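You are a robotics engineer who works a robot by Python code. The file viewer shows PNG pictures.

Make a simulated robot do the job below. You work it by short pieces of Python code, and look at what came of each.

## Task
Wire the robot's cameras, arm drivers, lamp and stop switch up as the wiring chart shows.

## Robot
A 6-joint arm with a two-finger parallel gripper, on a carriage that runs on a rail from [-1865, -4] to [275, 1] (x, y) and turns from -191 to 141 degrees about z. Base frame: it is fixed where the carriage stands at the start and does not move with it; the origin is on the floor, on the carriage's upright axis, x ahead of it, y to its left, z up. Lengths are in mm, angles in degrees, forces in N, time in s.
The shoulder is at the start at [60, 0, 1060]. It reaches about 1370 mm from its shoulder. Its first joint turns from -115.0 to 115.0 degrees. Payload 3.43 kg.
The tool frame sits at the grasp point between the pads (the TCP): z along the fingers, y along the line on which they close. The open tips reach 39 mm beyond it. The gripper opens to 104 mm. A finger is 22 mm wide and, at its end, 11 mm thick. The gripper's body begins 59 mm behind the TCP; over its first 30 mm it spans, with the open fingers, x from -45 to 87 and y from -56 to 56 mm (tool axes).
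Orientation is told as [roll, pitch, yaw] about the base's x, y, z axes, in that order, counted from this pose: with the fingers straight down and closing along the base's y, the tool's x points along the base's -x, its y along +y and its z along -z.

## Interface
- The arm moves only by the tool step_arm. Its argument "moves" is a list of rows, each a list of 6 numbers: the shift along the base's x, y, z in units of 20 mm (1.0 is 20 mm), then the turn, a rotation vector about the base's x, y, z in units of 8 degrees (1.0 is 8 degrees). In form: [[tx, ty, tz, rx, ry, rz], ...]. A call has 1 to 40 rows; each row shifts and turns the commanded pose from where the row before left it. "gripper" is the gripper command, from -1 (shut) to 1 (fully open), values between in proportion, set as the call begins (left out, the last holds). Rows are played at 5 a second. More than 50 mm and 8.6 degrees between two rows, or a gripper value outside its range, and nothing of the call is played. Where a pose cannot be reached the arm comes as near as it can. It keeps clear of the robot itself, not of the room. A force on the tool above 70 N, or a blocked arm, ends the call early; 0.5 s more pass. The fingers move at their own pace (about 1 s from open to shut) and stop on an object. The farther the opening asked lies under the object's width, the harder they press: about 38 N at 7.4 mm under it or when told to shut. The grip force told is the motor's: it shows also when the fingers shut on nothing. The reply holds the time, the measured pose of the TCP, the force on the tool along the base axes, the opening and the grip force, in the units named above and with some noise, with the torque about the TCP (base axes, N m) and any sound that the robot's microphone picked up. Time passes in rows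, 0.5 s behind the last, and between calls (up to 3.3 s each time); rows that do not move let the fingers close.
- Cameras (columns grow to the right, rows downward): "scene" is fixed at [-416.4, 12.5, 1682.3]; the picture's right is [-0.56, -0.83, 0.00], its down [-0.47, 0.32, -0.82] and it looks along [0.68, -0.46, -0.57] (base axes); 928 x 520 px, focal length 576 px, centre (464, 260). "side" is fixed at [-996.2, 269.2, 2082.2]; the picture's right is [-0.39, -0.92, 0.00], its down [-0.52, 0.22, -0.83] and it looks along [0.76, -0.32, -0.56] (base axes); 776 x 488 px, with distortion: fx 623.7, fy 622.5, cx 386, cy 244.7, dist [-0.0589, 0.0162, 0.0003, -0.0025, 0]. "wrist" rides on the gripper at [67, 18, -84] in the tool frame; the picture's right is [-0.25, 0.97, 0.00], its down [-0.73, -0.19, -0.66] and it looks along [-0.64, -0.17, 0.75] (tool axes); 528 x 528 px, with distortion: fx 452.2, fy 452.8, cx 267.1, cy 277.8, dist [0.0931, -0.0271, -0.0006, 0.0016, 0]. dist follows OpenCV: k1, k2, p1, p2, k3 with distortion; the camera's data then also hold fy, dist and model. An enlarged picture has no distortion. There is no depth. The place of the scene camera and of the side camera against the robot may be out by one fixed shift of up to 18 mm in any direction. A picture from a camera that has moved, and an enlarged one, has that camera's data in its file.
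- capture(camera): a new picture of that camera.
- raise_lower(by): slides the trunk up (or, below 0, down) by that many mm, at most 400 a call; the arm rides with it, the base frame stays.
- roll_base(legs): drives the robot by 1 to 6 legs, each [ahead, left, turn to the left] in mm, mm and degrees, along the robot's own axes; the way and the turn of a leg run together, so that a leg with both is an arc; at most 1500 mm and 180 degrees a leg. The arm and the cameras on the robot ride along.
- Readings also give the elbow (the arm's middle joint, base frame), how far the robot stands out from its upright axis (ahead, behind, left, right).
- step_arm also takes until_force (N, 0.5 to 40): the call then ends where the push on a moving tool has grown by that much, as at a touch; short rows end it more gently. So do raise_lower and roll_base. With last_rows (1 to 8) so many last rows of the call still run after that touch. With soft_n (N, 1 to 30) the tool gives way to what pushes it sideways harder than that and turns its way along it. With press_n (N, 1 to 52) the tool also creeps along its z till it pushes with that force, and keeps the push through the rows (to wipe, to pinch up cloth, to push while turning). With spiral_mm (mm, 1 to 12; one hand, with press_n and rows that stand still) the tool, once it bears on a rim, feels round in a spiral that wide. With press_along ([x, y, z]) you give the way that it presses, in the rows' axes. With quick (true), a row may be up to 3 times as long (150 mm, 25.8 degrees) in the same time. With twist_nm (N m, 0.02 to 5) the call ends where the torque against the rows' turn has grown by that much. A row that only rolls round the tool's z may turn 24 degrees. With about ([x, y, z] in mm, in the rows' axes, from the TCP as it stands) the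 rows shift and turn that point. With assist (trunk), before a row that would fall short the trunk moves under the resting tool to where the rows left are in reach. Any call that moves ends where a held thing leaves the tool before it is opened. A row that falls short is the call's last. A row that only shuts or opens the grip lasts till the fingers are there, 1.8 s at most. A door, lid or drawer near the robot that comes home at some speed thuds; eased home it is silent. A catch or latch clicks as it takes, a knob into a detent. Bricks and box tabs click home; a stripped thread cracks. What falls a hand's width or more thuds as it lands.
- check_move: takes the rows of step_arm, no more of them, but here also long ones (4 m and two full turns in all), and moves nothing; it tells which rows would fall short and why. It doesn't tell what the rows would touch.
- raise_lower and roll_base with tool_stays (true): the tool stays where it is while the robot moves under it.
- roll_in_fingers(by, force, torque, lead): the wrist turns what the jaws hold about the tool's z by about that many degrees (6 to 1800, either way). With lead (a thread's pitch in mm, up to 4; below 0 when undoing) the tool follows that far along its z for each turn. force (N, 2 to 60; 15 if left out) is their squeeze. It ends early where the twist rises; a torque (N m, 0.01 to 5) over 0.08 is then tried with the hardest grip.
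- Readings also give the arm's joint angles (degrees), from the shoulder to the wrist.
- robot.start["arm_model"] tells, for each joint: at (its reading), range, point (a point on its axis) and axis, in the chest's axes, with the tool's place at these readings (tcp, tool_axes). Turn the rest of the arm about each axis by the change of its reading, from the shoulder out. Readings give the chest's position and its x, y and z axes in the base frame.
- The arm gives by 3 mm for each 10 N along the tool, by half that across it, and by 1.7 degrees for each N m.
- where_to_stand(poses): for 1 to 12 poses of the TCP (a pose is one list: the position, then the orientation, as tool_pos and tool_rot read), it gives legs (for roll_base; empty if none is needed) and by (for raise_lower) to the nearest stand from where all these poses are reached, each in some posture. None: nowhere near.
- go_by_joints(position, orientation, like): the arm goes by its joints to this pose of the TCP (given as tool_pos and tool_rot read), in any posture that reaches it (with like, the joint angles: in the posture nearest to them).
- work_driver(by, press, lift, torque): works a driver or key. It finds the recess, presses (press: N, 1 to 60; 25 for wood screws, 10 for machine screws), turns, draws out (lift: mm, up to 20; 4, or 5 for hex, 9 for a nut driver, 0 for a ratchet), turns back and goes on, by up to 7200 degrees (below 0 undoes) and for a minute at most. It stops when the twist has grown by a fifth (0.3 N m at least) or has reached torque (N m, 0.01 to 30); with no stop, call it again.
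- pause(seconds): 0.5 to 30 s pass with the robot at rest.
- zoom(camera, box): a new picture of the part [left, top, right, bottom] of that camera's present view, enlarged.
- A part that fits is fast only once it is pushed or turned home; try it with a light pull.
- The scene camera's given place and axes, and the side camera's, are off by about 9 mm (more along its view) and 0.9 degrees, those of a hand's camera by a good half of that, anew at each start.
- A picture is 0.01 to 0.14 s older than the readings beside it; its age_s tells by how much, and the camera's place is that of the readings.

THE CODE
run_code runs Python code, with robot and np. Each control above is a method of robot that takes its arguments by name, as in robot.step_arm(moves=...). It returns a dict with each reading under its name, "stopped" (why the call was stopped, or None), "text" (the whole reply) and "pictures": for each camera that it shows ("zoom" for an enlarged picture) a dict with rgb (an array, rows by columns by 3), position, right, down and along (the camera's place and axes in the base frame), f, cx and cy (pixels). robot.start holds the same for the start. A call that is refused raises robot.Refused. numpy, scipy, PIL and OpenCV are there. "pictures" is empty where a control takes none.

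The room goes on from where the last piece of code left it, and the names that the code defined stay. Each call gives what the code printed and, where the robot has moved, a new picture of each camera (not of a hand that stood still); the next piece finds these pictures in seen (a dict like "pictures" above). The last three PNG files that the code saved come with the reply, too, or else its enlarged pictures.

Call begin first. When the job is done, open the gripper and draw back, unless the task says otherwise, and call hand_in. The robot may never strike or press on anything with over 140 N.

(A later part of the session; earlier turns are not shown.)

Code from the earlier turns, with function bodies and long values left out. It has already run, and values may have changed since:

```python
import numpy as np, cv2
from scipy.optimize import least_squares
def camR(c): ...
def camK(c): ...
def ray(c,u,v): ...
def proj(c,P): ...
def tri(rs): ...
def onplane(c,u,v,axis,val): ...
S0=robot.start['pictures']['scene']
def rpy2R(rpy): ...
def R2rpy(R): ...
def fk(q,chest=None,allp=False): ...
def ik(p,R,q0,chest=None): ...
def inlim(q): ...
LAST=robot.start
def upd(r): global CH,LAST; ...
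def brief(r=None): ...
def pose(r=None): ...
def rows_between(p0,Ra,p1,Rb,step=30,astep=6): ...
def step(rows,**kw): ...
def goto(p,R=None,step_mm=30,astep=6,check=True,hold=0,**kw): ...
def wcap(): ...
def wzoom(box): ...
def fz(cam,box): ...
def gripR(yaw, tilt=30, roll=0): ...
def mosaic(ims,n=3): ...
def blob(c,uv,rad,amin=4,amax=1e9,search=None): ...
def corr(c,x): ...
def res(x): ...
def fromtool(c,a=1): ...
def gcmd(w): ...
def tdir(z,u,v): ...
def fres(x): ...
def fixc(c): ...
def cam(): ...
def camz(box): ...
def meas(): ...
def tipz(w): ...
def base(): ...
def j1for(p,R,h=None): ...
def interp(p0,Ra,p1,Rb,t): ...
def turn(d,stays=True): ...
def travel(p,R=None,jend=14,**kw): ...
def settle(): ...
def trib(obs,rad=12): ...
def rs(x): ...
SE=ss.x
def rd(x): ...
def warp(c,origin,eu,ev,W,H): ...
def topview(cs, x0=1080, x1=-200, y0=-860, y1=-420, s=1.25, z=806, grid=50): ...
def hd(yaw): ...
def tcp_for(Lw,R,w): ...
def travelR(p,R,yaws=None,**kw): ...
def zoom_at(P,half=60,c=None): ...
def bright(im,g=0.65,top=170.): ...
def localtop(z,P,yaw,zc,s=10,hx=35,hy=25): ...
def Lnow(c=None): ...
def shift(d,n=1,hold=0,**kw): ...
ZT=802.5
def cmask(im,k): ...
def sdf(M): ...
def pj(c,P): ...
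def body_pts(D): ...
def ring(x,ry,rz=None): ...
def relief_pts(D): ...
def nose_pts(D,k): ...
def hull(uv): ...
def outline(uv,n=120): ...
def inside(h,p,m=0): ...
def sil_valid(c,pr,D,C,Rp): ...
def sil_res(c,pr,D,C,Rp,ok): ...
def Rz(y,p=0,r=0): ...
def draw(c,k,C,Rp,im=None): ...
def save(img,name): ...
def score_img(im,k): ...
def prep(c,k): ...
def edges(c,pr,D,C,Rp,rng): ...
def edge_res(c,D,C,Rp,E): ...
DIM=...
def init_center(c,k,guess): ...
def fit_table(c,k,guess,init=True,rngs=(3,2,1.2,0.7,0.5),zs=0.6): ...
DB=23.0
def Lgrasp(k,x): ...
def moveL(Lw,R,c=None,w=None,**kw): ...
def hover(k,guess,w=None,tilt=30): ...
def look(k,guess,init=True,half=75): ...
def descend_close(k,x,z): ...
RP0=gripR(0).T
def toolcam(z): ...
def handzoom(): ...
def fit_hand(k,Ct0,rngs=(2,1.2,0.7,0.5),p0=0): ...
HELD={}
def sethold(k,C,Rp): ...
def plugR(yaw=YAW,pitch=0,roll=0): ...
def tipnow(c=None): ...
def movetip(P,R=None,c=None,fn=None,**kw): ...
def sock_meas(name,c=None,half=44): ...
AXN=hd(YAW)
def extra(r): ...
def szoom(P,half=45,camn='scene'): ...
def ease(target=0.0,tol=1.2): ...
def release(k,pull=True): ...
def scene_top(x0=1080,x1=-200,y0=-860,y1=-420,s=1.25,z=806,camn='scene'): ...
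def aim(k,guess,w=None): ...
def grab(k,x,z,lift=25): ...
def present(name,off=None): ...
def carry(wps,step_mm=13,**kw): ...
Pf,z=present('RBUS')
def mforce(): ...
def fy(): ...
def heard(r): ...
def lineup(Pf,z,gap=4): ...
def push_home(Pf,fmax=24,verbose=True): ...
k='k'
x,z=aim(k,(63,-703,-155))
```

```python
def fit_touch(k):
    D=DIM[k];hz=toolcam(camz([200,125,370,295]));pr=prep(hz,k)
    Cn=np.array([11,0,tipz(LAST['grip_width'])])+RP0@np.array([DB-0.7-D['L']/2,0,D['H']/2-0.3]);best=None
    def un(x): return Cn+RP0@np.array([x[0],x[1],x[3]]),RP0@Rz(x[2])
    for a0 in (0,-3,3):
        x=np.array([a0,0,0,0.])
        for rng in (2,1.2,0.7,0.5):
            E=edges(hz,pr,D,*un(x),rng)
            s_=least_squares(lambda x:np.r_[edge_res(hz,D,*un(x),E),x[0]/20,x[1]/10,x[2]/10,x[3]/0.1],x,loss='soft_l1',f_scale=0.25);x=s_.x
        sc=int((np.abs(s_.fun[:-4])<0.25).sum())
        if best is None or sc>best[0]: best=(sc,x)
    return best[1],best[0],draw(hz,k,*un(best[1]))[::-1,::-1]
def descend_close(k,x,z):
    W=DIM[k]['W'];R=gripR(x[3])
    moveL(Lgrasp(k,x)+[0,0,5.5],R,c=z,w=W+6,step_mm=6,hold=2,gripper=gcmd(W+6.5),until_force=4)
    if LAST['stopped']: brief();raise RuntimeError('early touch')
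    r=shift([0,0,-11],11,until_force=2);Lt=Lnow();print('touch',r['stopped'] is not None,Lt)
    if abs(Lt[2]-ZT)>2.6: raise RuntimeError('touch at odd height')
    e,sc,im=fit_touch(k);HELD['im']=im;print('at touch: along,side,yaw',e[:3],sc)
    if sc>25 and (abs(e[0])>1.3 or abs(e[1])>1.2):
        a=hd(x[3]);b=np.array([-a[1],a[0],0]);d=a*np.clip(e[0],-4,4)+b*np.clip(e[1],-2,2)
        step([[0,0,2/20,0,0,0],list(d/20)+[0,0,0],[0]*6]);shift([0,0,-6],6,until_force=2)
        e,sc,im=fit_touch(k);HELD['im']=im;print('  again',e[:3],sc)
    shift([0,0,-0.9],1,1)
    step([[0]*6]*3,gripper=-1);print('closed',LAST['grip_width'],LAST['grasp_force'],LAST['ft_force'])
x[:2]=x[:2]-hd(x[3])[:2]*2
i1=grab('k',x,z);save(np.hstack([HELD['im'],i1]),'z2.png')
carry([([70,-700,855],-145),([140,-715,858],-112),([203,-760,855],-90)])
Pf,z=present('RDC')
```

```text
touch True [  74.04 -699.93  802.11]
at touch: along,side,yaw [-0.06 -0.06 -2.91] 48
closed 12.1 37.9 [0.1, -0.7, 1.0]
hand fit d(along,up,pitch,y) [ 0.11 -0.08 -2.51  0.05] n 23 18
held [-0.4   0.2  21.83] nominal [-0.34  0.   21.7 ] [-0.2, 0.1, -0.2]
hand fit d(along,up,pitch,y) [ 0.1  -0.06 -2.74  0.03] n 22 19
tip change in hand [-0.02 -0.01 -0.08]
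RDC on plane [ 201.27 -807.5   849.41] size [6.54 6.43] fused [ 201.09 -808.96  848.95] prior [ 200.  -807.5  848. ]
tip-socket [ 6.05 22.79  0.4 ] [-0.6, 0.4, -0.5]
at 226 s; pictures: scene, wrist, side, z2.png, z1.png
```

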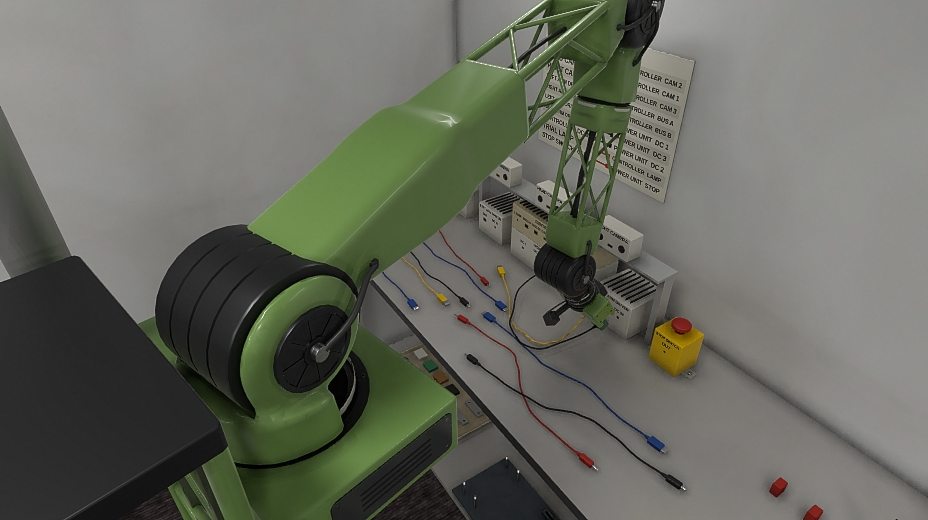

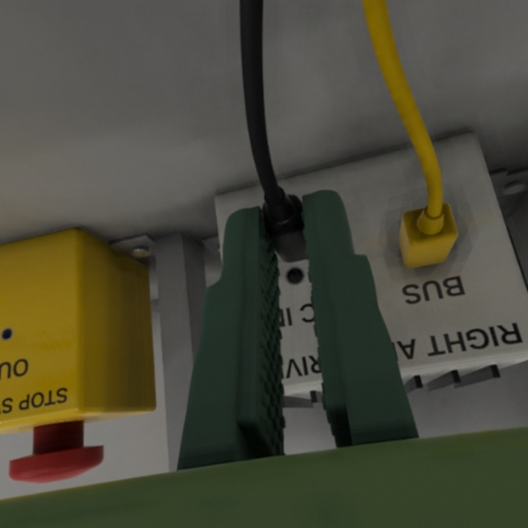

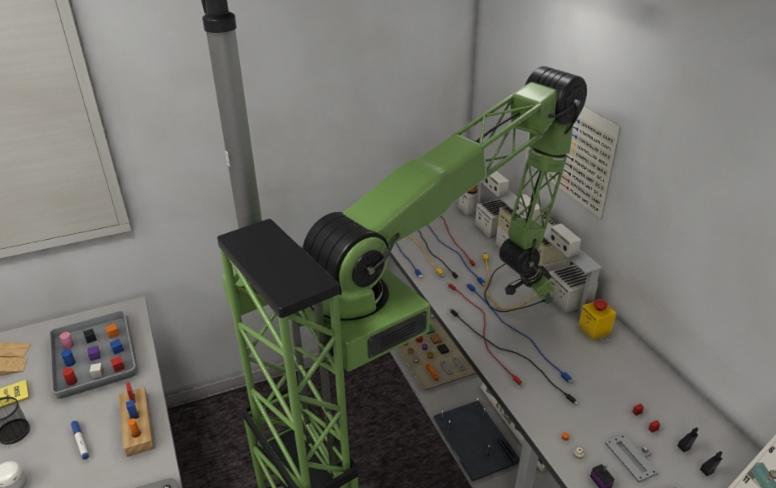

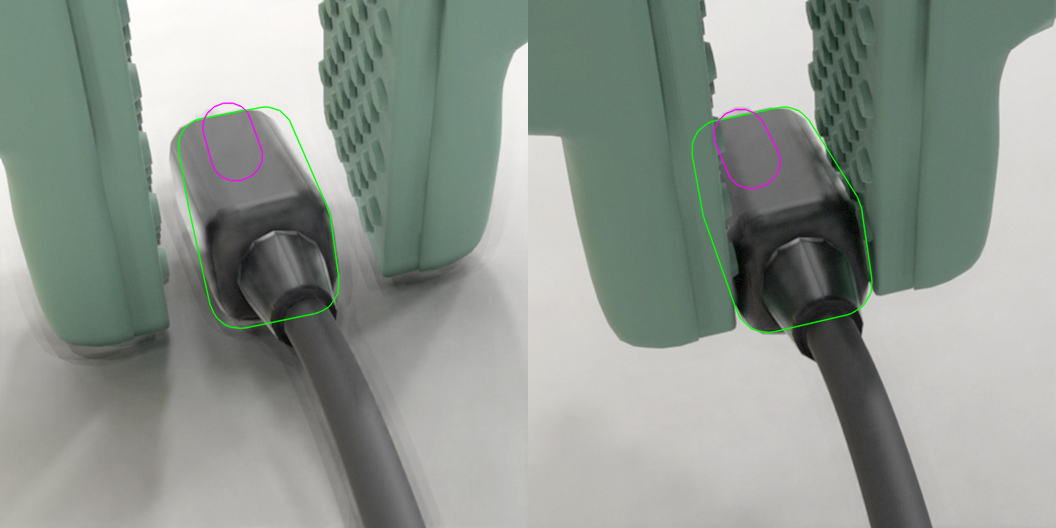

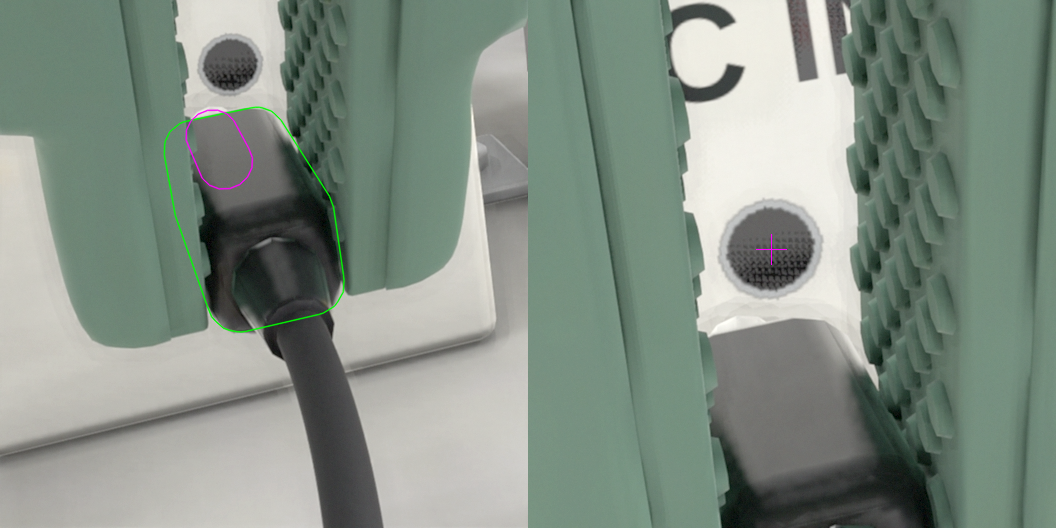

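```python
BIAS={'k':(2.4,-0.3),'y':(-0.5,0.05),'r':(0,0),'b':(0,0)}
_sethold=sethold
def sethold(k,C,Rp): _sethold(k,C+RP0@[0,0,BIAS[k][1]],Rp@Rz(0,BIAS[k][0]))
sethold('k',HELD['C'],HELD['R'])
def finish(Pf,z,verbose=False):
    lineup(Pf,z);s=push_home(Pf,verbose=verbose);e=tipnow()-Pf;print('RESULT',s,'depth %.1f'%(e@AXN),e,mforce())
    if s=='home':
        release(HELD['k']);save(bright(szoom(Pf,35)['rgb'],0.8,200),'z2.png');return True
    save(bright(handzoom()['rgb'])[::-1,::-1],'z2.png');return False
if finish(Pf,z,True):
    travel([330,-620,1000],gripR(-80),gripper=gcmd(24));travel([560,-590,1080],gripR(-70),jend=18);brief()
    save(scene_top(700,-200,s=1.75),'z1.png')
```

```text
lined up [-1.06  3.91 -0.77] [0.6, 0.3, 0.0] None
first touch at depth 0.7 []
  0 d 1.1 x -0.2 z 0.0 [2.2 1.4 0. ] 
  1 d 1.0 x -0.4 z 0.5 [ 2.6  2.  -0.3] 
  2 d 1.5 x 0.1 z -1.5 [1.9 3.5 0.1] 
  3 d 1.1 x -1.2 z 0.1 [ 1.5  4.7 -0.4] 
  4 d 1.6 x -1.2 z 0.1 [ 1.5  4.9 -0.4] 
  5 d 4.0 x 1.0 z -0.7 [ 1.4  6.1 -0.3] 
  6 d 3.7 x -1.8 z -1.0 [ 0.4  9.  -0.9] 
  7 d 4.1 x -1.7 z -0.9 [ 0.4  9.5 -0.4] 
  8 d 4.0 x -0.1 z -0.5 [ 0.6 10.5 -0.8] 
  9 d 6.6 x -1.0 z -1.2 [-0.6  9.  -1.2] 
  10 d 7.6 x 0.6 z -0.9 [ 0.2  8.8 -1. ] ['heard: snap']
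  11 d 9.4 x -0.5 z -1.1 [-0.2  8.8 -0.5] 
  12 d 9.4 x -0.4 z -1.1 [-0.2 11.2 -0.5] 
  13 d 8.8 x -0.7 z -1.8 [-0.8 14.3 -0.5] 
  14 d 8.8 x -0.6 z -1.9 [ 0.6 17.  -1.2] 
RESULT home depth 8.8 [-0.62 -8.79 -1.85] [ 0.62 17.02 -1.21]
pull test -2.3 N, moved 0.3 ['mean force: [-3.26, -2.32, 0.24]']
open 17.5 [0.7, -0.2, 0.2]
back [1.0, -0.3, -0.1] []
t 256.6 pos [561.3, -591.9, 1078.6] rot [-0.2, -29.8, -69.8] F [0.1, 0.1, -0.2] T [0.04, 0.01, 0.0] w 23.4 g 0.2 q [-15.7, 52.6, 0.0, 122.6, 32.9, -25.6, -5.5] base [1.8, 2.4, -57.4] stop None
at 257 s; pictures: scene, wrist, side, z2.png, z1.png
```

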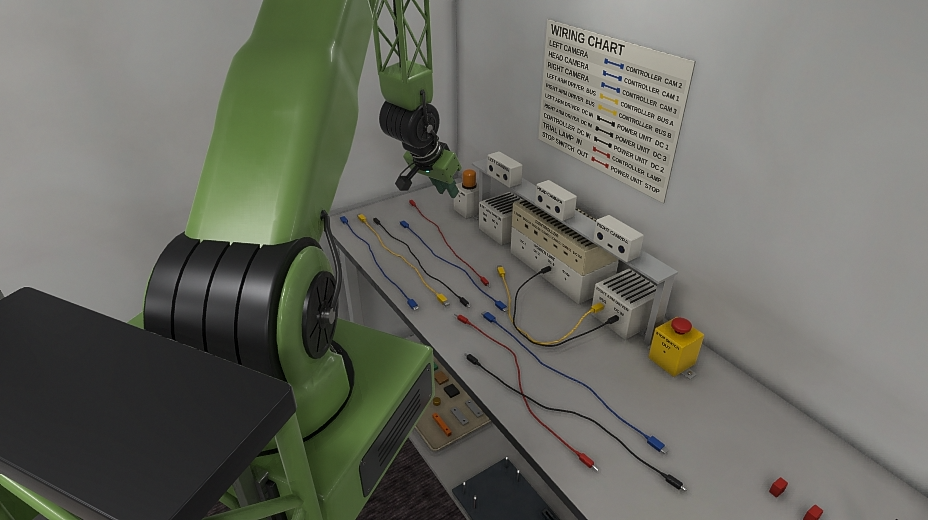

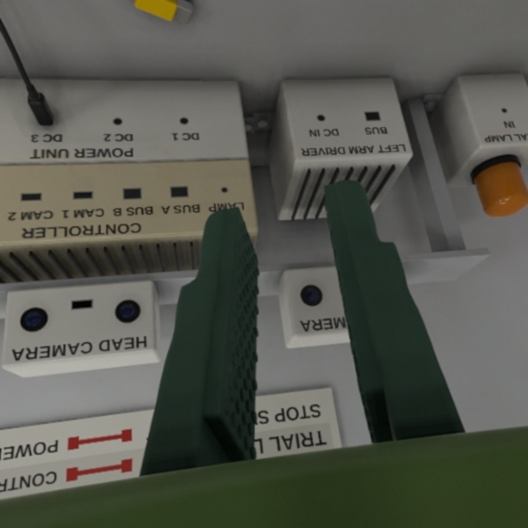

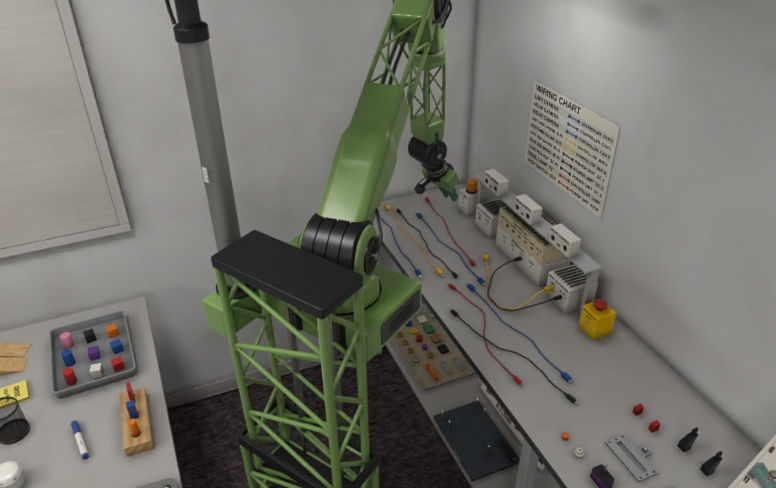

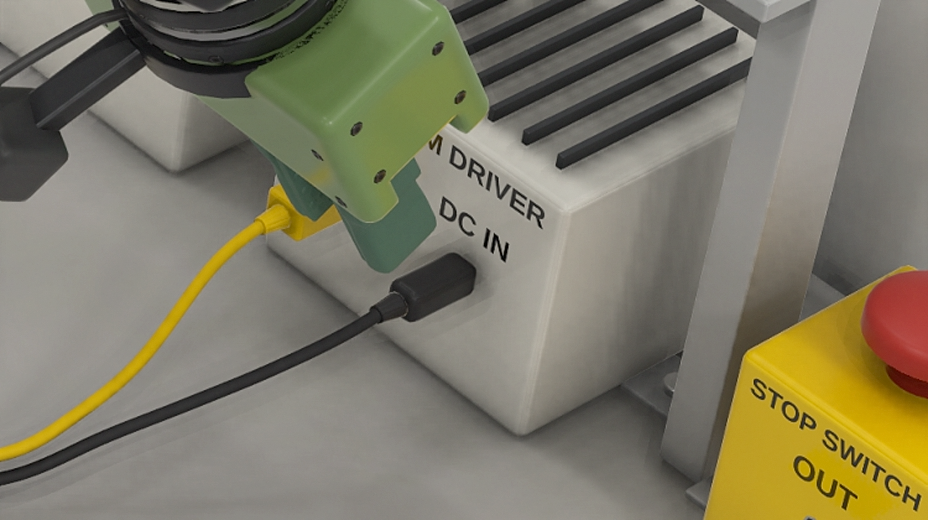

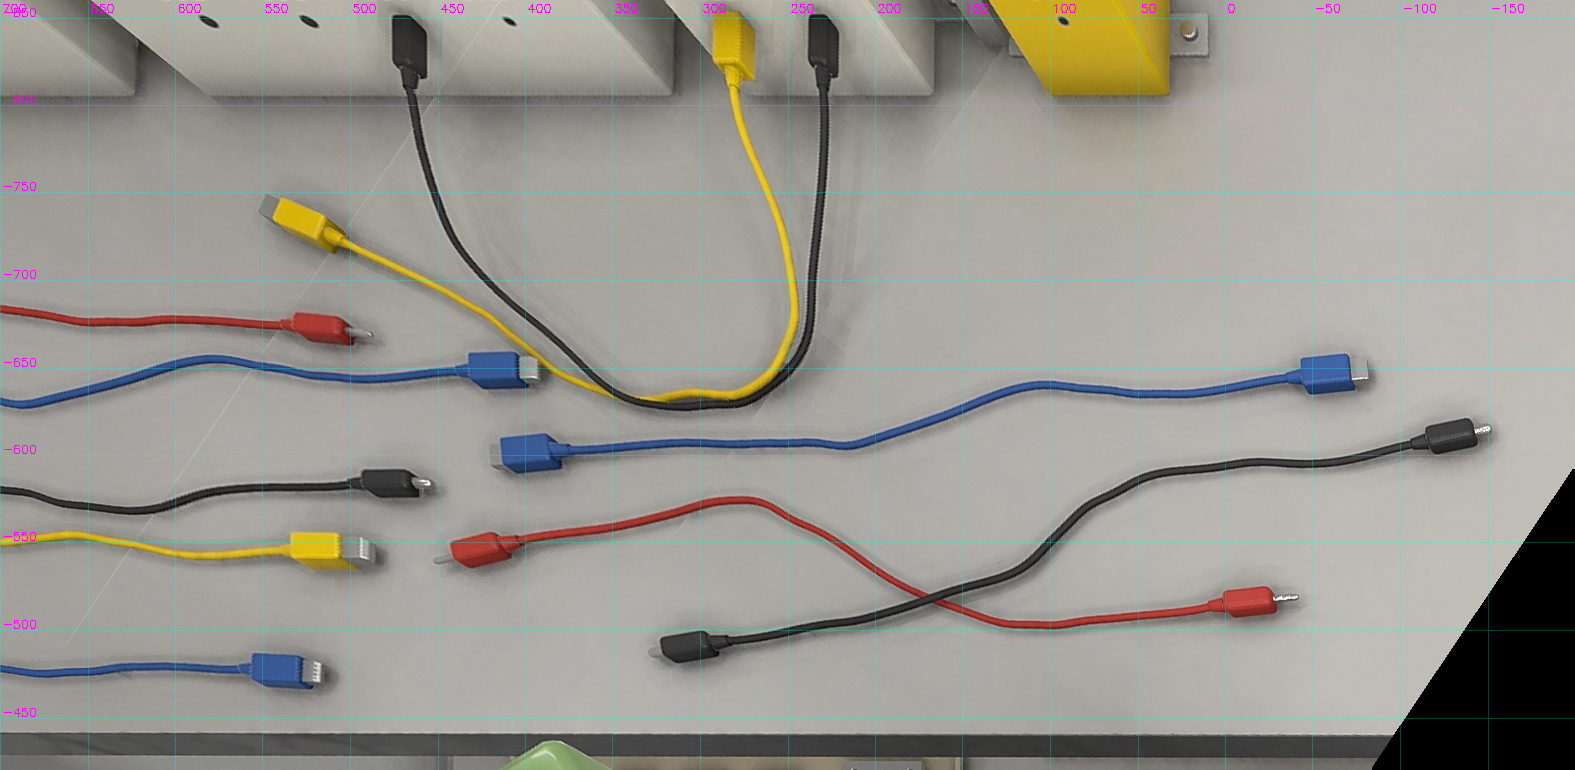

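```python
def aim(k,guess,w=None):
    hover(k,guess,w);x,sc,i1,z=look(k,guess)
    if sc<40: save(i1,'z1.png');raise RuntimeError('poor fit')
    R=gripR(x[3]);moveL(Lgrasp(k,x)+[0,0,DIM[k]['H']+7],R,c=z,hold=2)
    x2,sc,i2,z=look(k,x[[0,1,3]],False);x2[3]=(x[3]+x2[3])/2;a=hd(x2[3]);x2[:3]+=a*((x[:3]-x2[:3])@a)*0.5
    save(np.hstack([i1,i2]),'z1.png');return x2,z
travel([500,-700,930],gripR(-28))
k='y';x,z=aim(k,(524,-733,-25));brief()
```

```text
fit [ 522.81 -730.62  808.79  -26.14] 61
fit [ 523.8  -730.64  808.78  -24.66] 78
t 260.8 pos [514.3, -725.7, 848.1] rot [0.0, -29.9, -26.0] F [1.2, -0.2, -0.6] T [0.02, 0.01, 0.02] w 26.9 g 0.0 q [0.9, 73.2, 0.0, 105.0, -34.2, -28.5, 2.0] base [1.8, 2.4, -57.4] stop None
at 261 s; pictures: scene, wrist, side, z1.png
```

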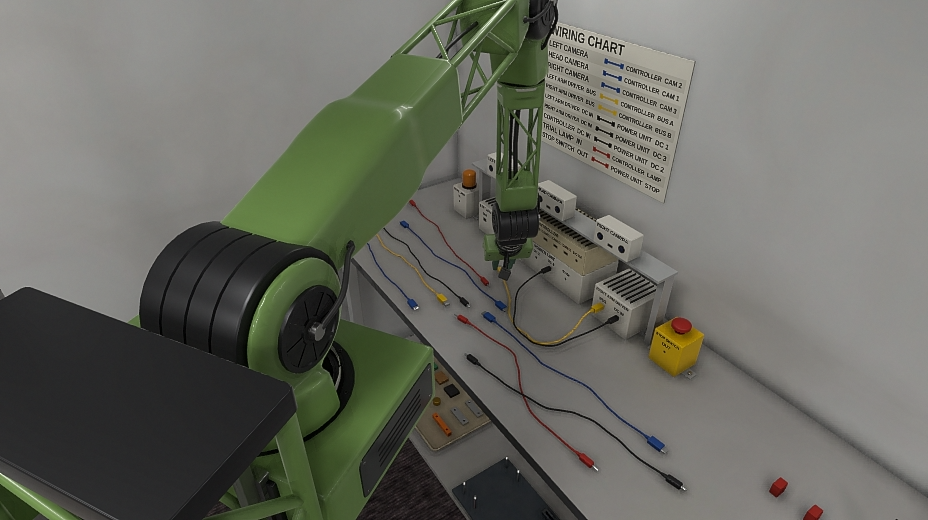

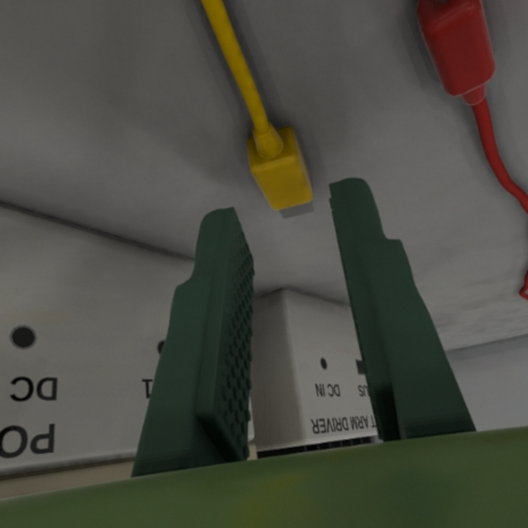

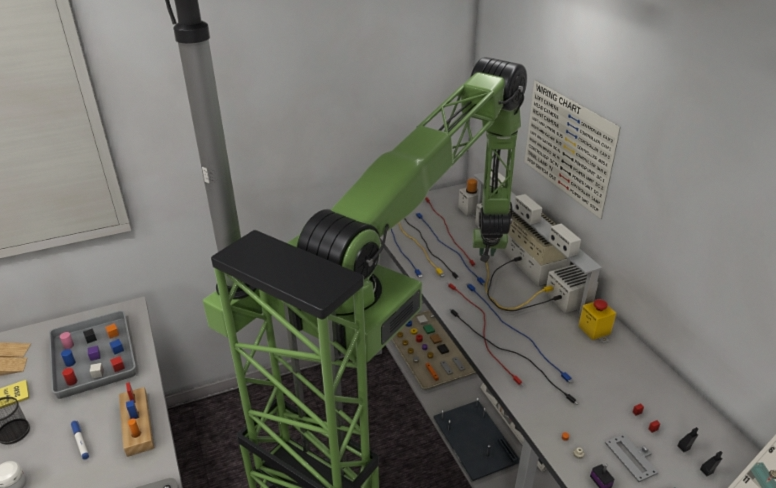

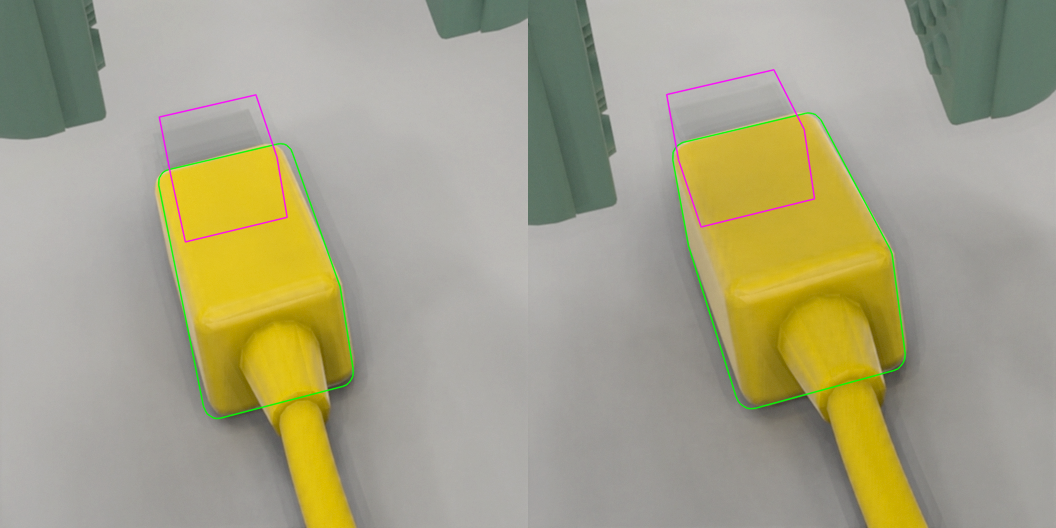

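```python
def place(P,yaw,hz=30):
    k=HELD['k'];D=DIM[k];T=np.array([P[0],P[1],ZT+D['H']/2])+hd(yaw)*(D['L']/2+D['N'])
    carry([(T+[0,0,hz],yaw)]);movetip(T+[0,0,5],plugR(yaw),step_mm=6,until_force=3)
    if not LAST['stopped']: shift([0,0,-10],10,until_force=2)
    print('set down at L',Lnow(),LAST['ft_force']);shift([0,0,1.2],1,0)
    step([[0]*6]*3,gripper=gcmd(D['W']+6));shift([0,0,45],4,1);print(LAST['ft_force'])
i1=grab('y',x,z,lift=35)
carry([([555,-670,850],-10)])
place((535,-615),5,40)
shift([-25,0,10],2,1)
```

```text
touch True [ 516.46 -726.95  802.35]
at touch: along,side,yaw [ 2.33 -0.52  1.91] 98
  again [ 0.09 -0.28 -3.02] 50
closed 15.2 38.0 [0.4, 0.1, 2.3]
hand fit d(along,up,pitch,y) [-0.15 -0.34  0.02 -0.  ] n 35 34
held [ 0.02  0.15 22.12] nominal [-0.28  0.   21.89] [0.0, 0.7, 0.2]
set down at L [ 525.32 -616.5   803.18] [0.1, 0.1, -0.1]
[0.0, -0.2, 0.3]
at 280 s; pictures: scene, wrist, side, 590_zoom.png, 593_zoom.png, 597_zoom.png
```

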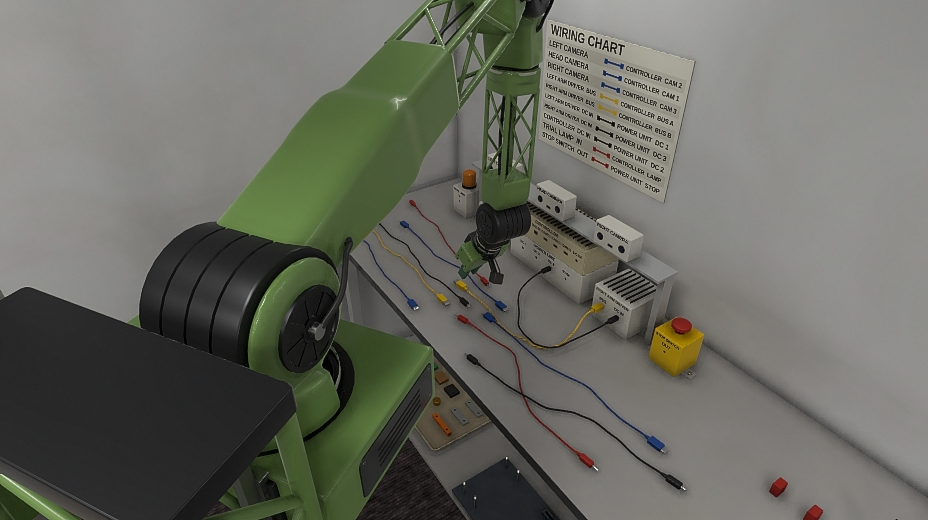

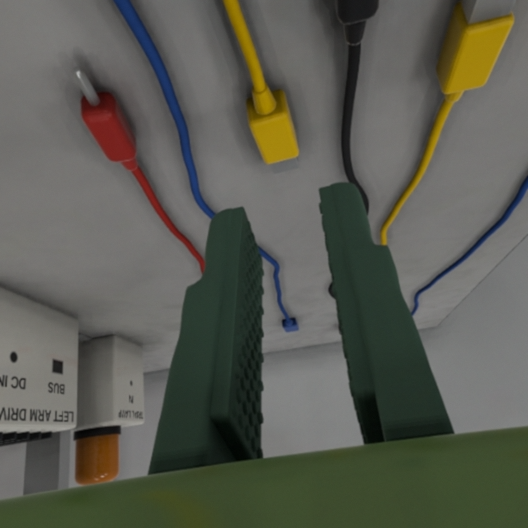

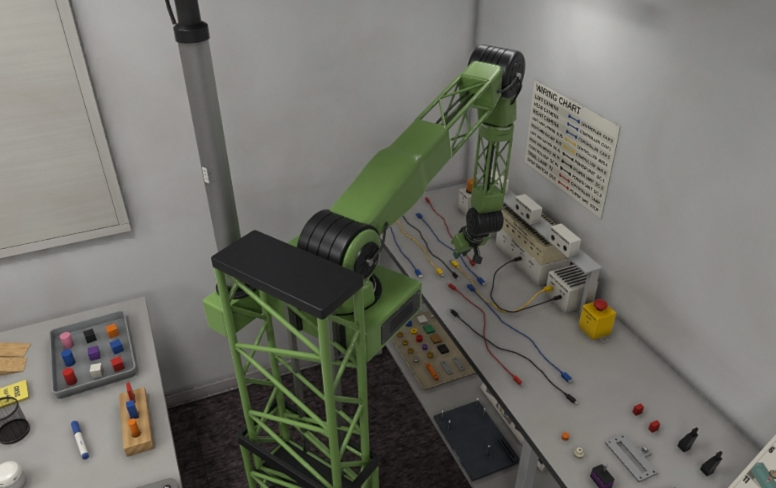

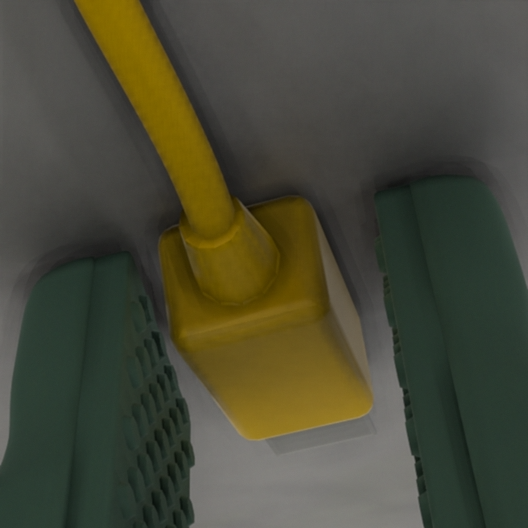

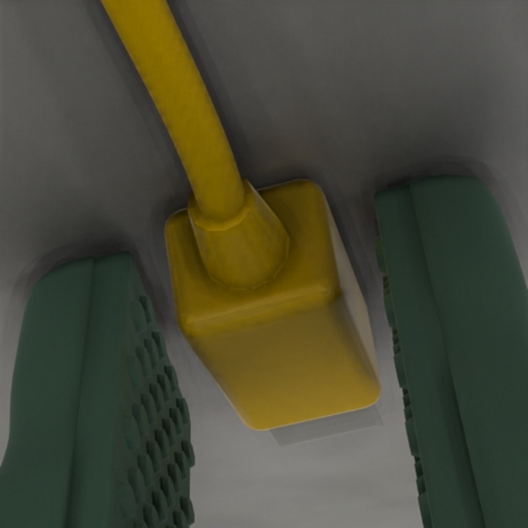

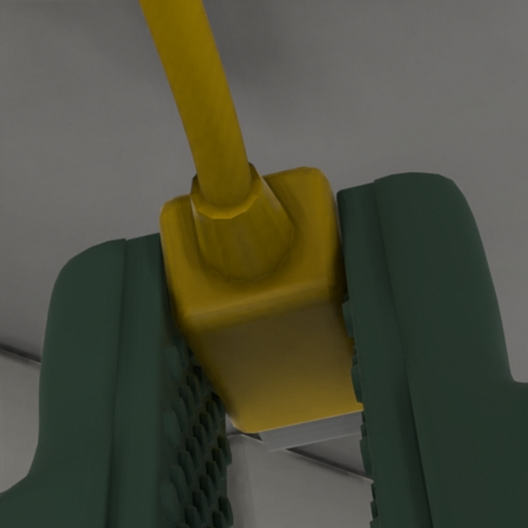

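```python
travel([440,-560,900],gripR(12))
k='r';x,z=aim(k,(424,-546,13));brief()
```

```text
fit [ 426.95 -546.8   807.85   14.43] 89
fit [ 427.82 -546.2   807.86   15.14] 70
t 282.7 pos [416.1, -547.9, 843.9] rot [0.2, -30.1, 14.4] F [0.7, -0.1, -0.3] T [-0.01, 0.01, 0.0] w 22.3 g 0.0 q [4.4, 73.9, 0.0, 121.9, -54.5, -36.8, -26.0] base [1.7, 2.4, -57.4] stop None
at 283 s; pictures: scene, wrist, side, z1.png
```

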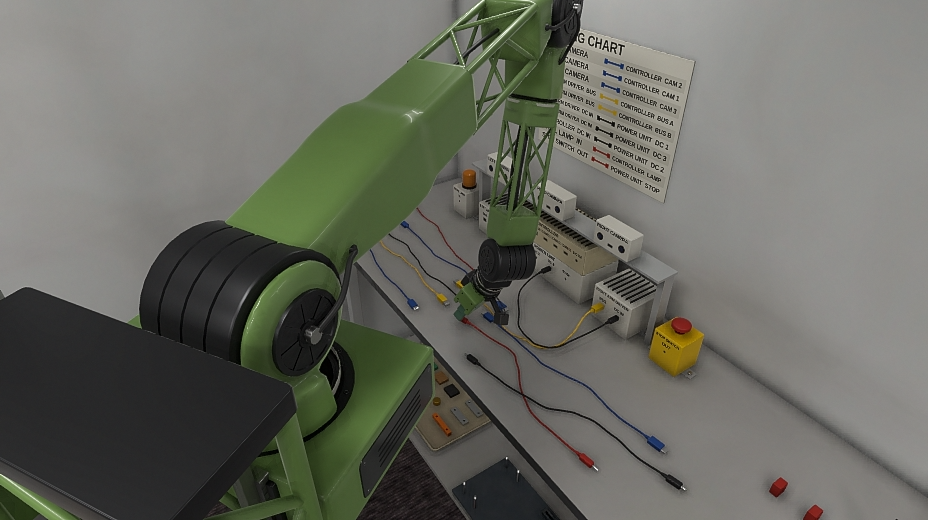

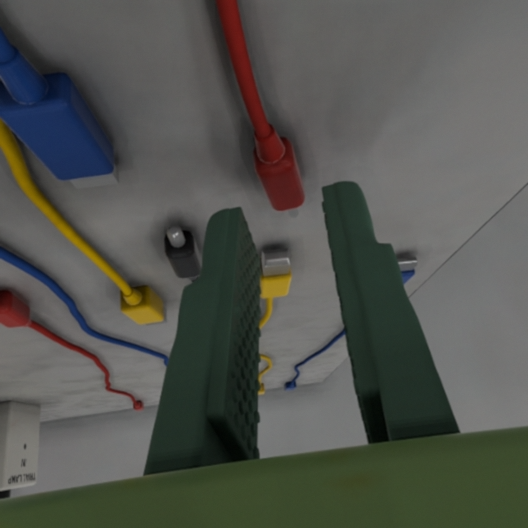

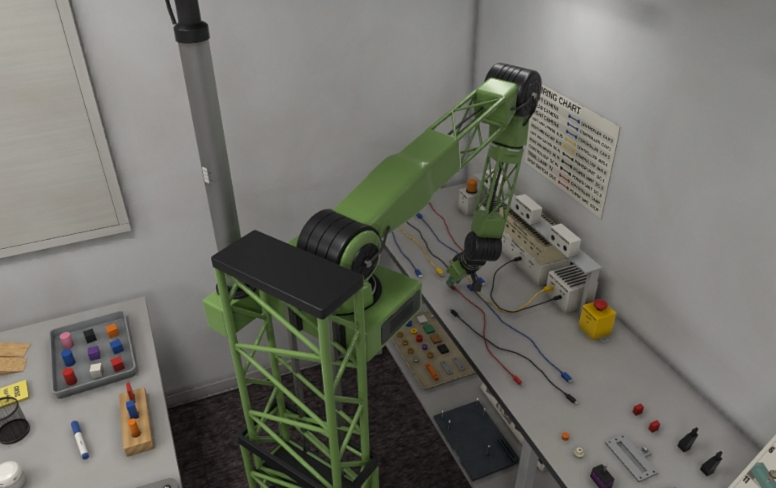

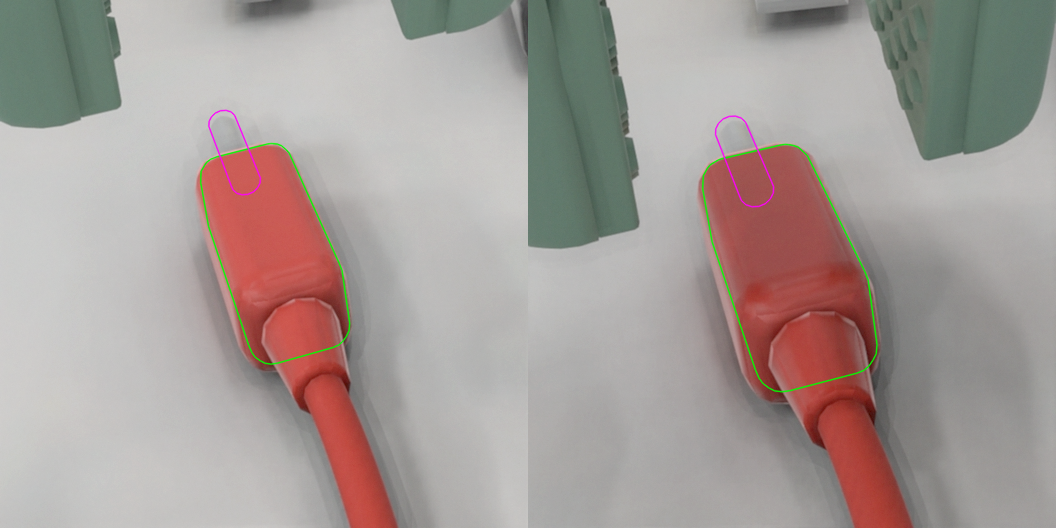

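```python
DIM['r'].update(W=11.8,H=11.8,r=2.8)
x[:3]-=hd(x[3])*0.8
i1=grab('r',x,z,lift=30);save(np.hstack([HELD['im'],i1]),'z2.png')
carry([([435,-590,865],-10),([405,-690,868],-55),([380,-765,860],-88)])
Pf,z=present('STOP')
```

```text
touch True [ 420.03 -550.28  802.08]
at touch: along,side,yaw [-0.94  1.12 -3.52] 50
closed 12.0 37.9 [0.1, -0.5, 2.4]
hand fit d(along,up,pitch,y) [-0.58 -0.55 -1.56 -0.01] n 35 29
held [ 0.45  0.14 21.98] nominal [-0.34  0.   21.8 ] [0.6, 0.0, -0.7]
hand fit d(along,up,pitch,y) [-0.29 -0.81 -1.09 -0.01] n 42 28
tip change in hand [ 0.29 -0.   -0.03]
STOP on plane [ 373.86 -807.25  848.47] size [4.48 4.3 ] fused [ 373.81 -807.69  848.32] prior [ 371.95 -807.25  848.04]
tip-socket [ 5.32 20.23  0.08] [-0.7, 0.5, -0.2]
at 297 s; pictures: scene, wrist, side, z2.png, z1.png
```

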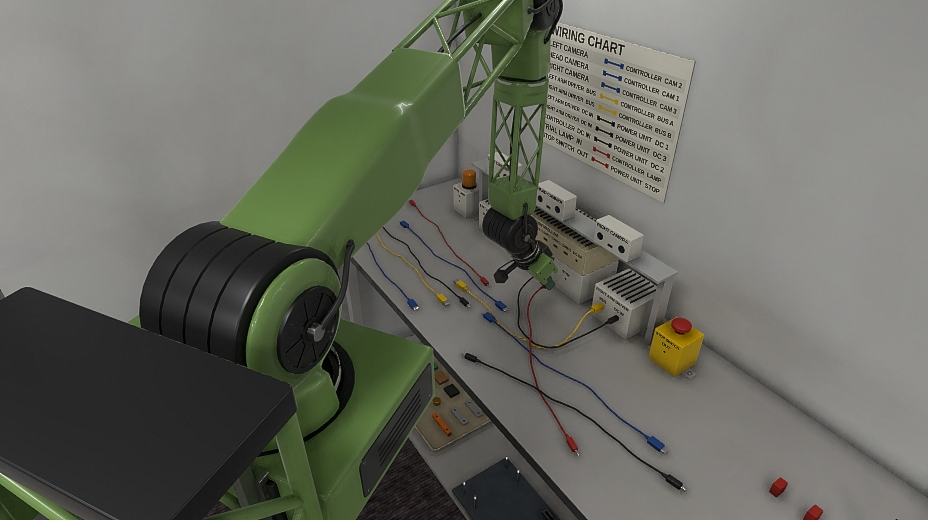

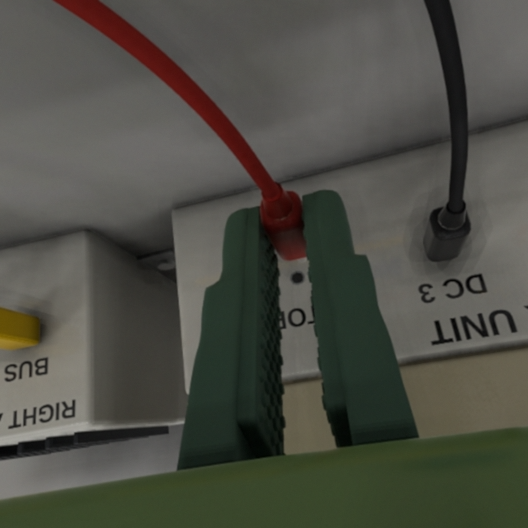

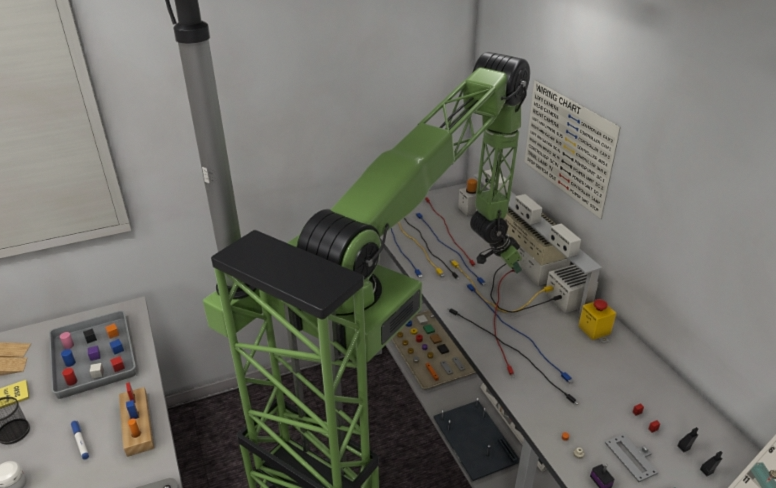

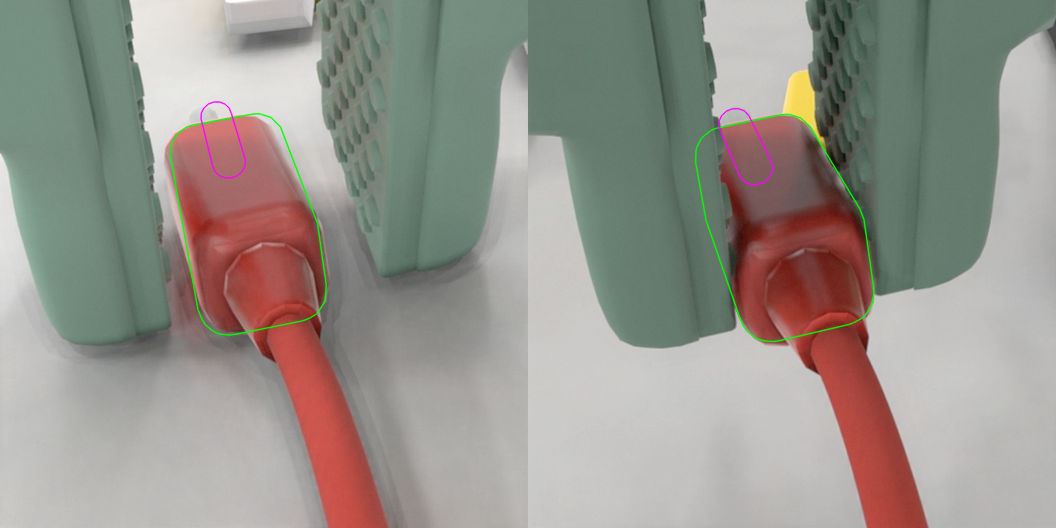

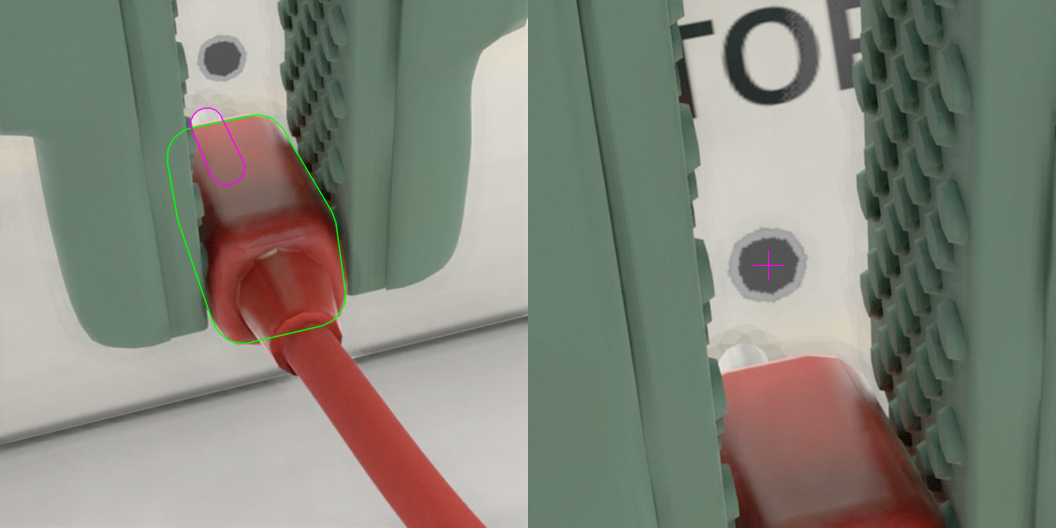

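```python
DIM['r'].update(W=12,H=12);BIAS['r']=(1.2,-0.1);sethold('r',HELD['C'],HELD['R'])
if finish(Pf,z,True):
    travel([380,-600,930],gripR(-40),gripper=gcmd(24));travel([330,-520,900],gripR(8))
    k='k';P=onplane(corr(S0,SE),470,357,2,808.5);print(P);x,z=aim(k,(P[0],P[1],10));brief()
```

```text
lined up [-1.83  1.76 -0.46] [0.4, 0.3, -0.4] None
first touch at depth 4.3 []
  0 d 5.0 x -0.4 z -1.7 [ 1.4  2.  -2.6] 
  1 d 5.9 x -1.8 z -0.3 [ 0.2  1.6 -0.9] 
  2 d 5.4 x 0.1 z -0.3 [ 1.3  2.1 -0.5] 
  3 d 7.3 x -1.5 z -0.4 [ 1.7  4.2 -0. ] 
  4 d 10.0 x 0.2 z 0.2 [ 1.2  2.7 -0.4] 
  5 d 8.9 x -0.4 z -0.2 [ 0.1  2.7 -0.4] 
  6 d 8.8 x -0.5 z -0.6 [ 0.8  4.2 -0.2] 
  7 d 9.3 x -0.5 z -0.6 [ 1.6  5.2 -0.6] 
  8 d 9.4 x -1.3 z 0.2 [ 1.8  5.9 -0.4] 
  9 d 9.3 x -2.1 z -0.4 [ 1.6  8.  -0.3] 
  10 d 9.7 x -2.1 z -0.5 [ 1.   8.8 -0.2] 
  11 d 11.8 x -0.5 z -0.3 [-0.6 11.2 -0.8] 
  12 d 14.7 x -0.9 z -0.3 [-0.3  8.4 -0.3] ['heard: snap']
  13 d 14.8 x -1.4 z -1.0 [ 0.2  8.3 -0.8] 
  14 d 16.4 x -1.7 z 0.1 [-1.   7.8 -3. ] 
  15 d 16.5 x -1.7 z -0.0 [ 0.5 11.2 -0.5] 
  16 d 16.5 x -1.7 z -0.0 [-0.3 14.9 -0.9] 
  17 d 16.7 x -0.7 z 0.3 [ 1.3 17.  -1.1] 
RESULT home depth 16.7 [ -0.69 -16.66   0.29] [ 1.32 17.04 -1.09]
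pull test -2.9 N, moved 0.3 ['mean force: [-1.05, -2.9, 0.08]']
open 17.9 [0.3, -0.4, -0.1]
back [-1.2, -1.0, 0.8] []
[ 311.98 -489.01  808.5 ]
fit [ 310.34 -492.51  808.5    24.21] 64
fit [ 311.65 -492.03  808.5    25.82] 89
t 331.6 pos [299.4, -497.3, 847.5] rot [-0.1, -30.2, 23.8] F [-0.3, 0.7, -0.4] T [-0.04, 0.0, 0.0] w 23.6 g 0.0 q [-2.5, 75.6, 0.0, 130.8, -54.4, -38.2, -46.1] base [-3.7, -0.9, -71.9] stop None
at 332 s; pictures: scene, wrist, side, z2.png, z1.png
```

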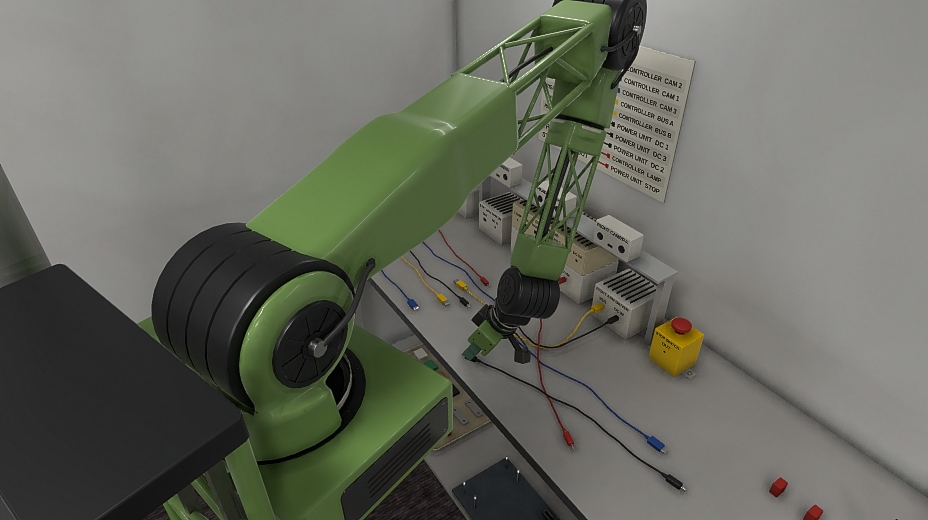

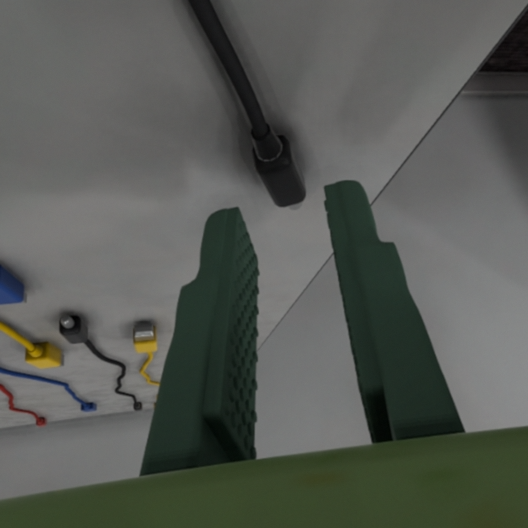

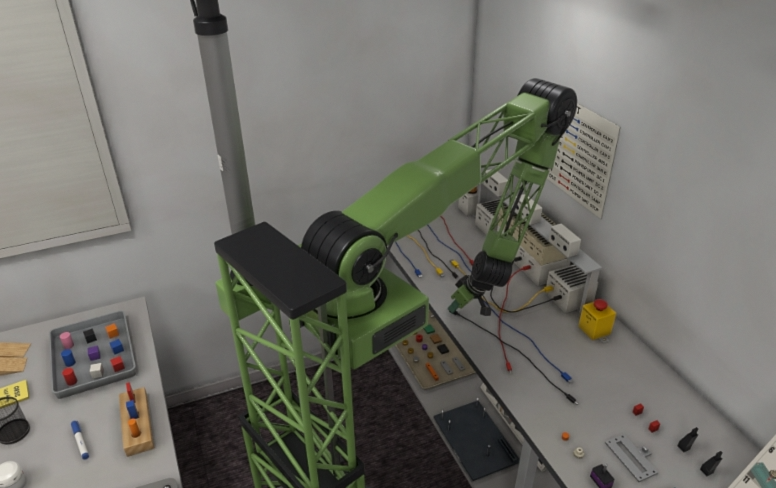

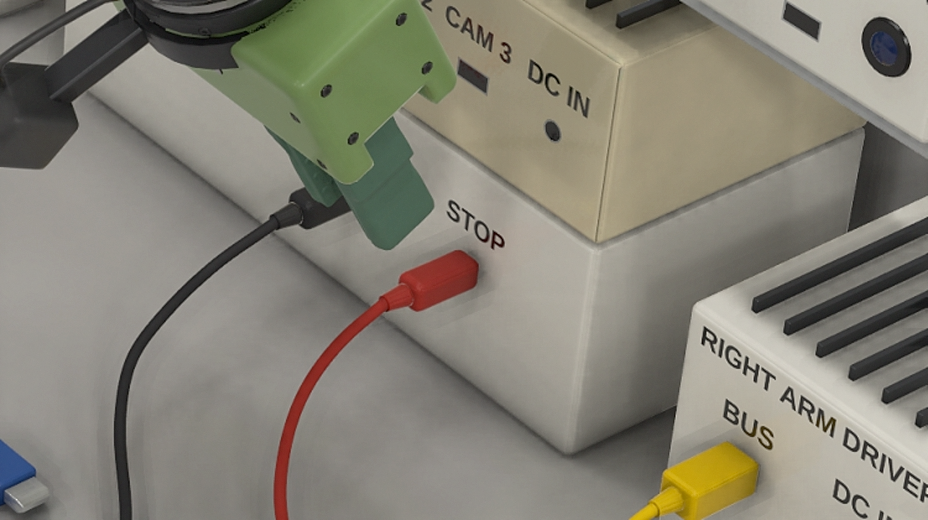

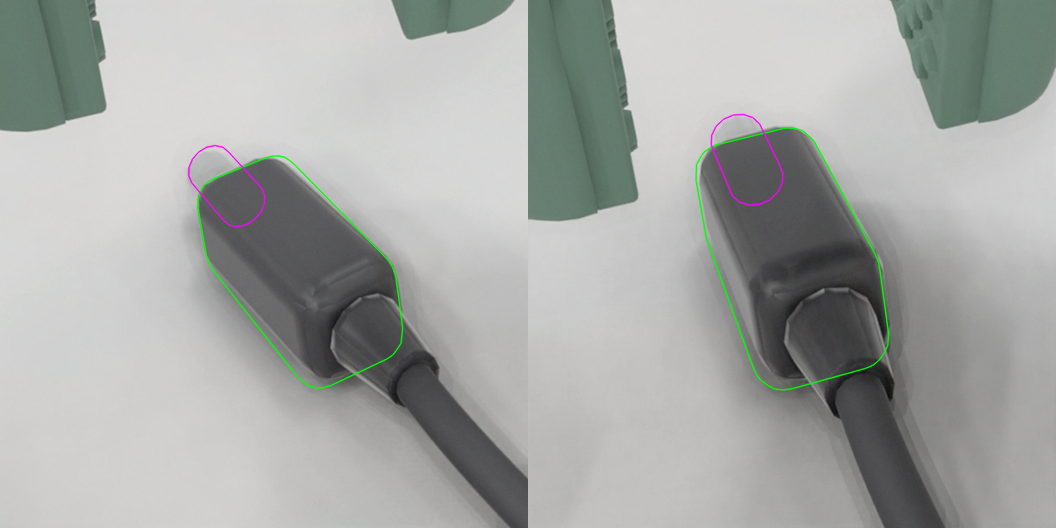

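```python
DIM['r']['N']=15.5
i1=grab('k',x,z,lift=30);save(np.hstack([HELD['im'],i1]),'z2.png')
carry([([345,-510,880],15),([410,-590,890],-15),([470,-690,885],-58),([488,-765,862],-88)])
Pf,z=present('DC2')
```

```text
touch True [ 302.54 -495.82  801.59]
at touch: along,side,yaw [ 1.28 -0.35  1.03] 76
closed 12.1 37.9 [-0.2, 1.1, 2.1]
hand fit d(along,up,pitch,y) [ 0.84  0.05 -2.24  0.06] n 22 18
held [-1.09  0.21 22.08] nominal [-0.34  0.   21.7 ] [-1.1, 0.4, -0.4]
hand fit d(along,up,pitch,y) [ 0.59  0.14 -2.37  0.01] n 19 16
tip change in hand [-0.24 -0.05  0.03]
DC2 on plane [ 483.19 -807.75  847.52] size [6.53 6.41] fused [ 483.16 -807.97  847.44] prior [ 481.48 -807.75  847.31]
tip-socket [ 7.64 21.   -0.86] [0.0, -0.4, 0.1]
at 349 s; pictures: scene, wrist, side, z2.png, z1.png
```

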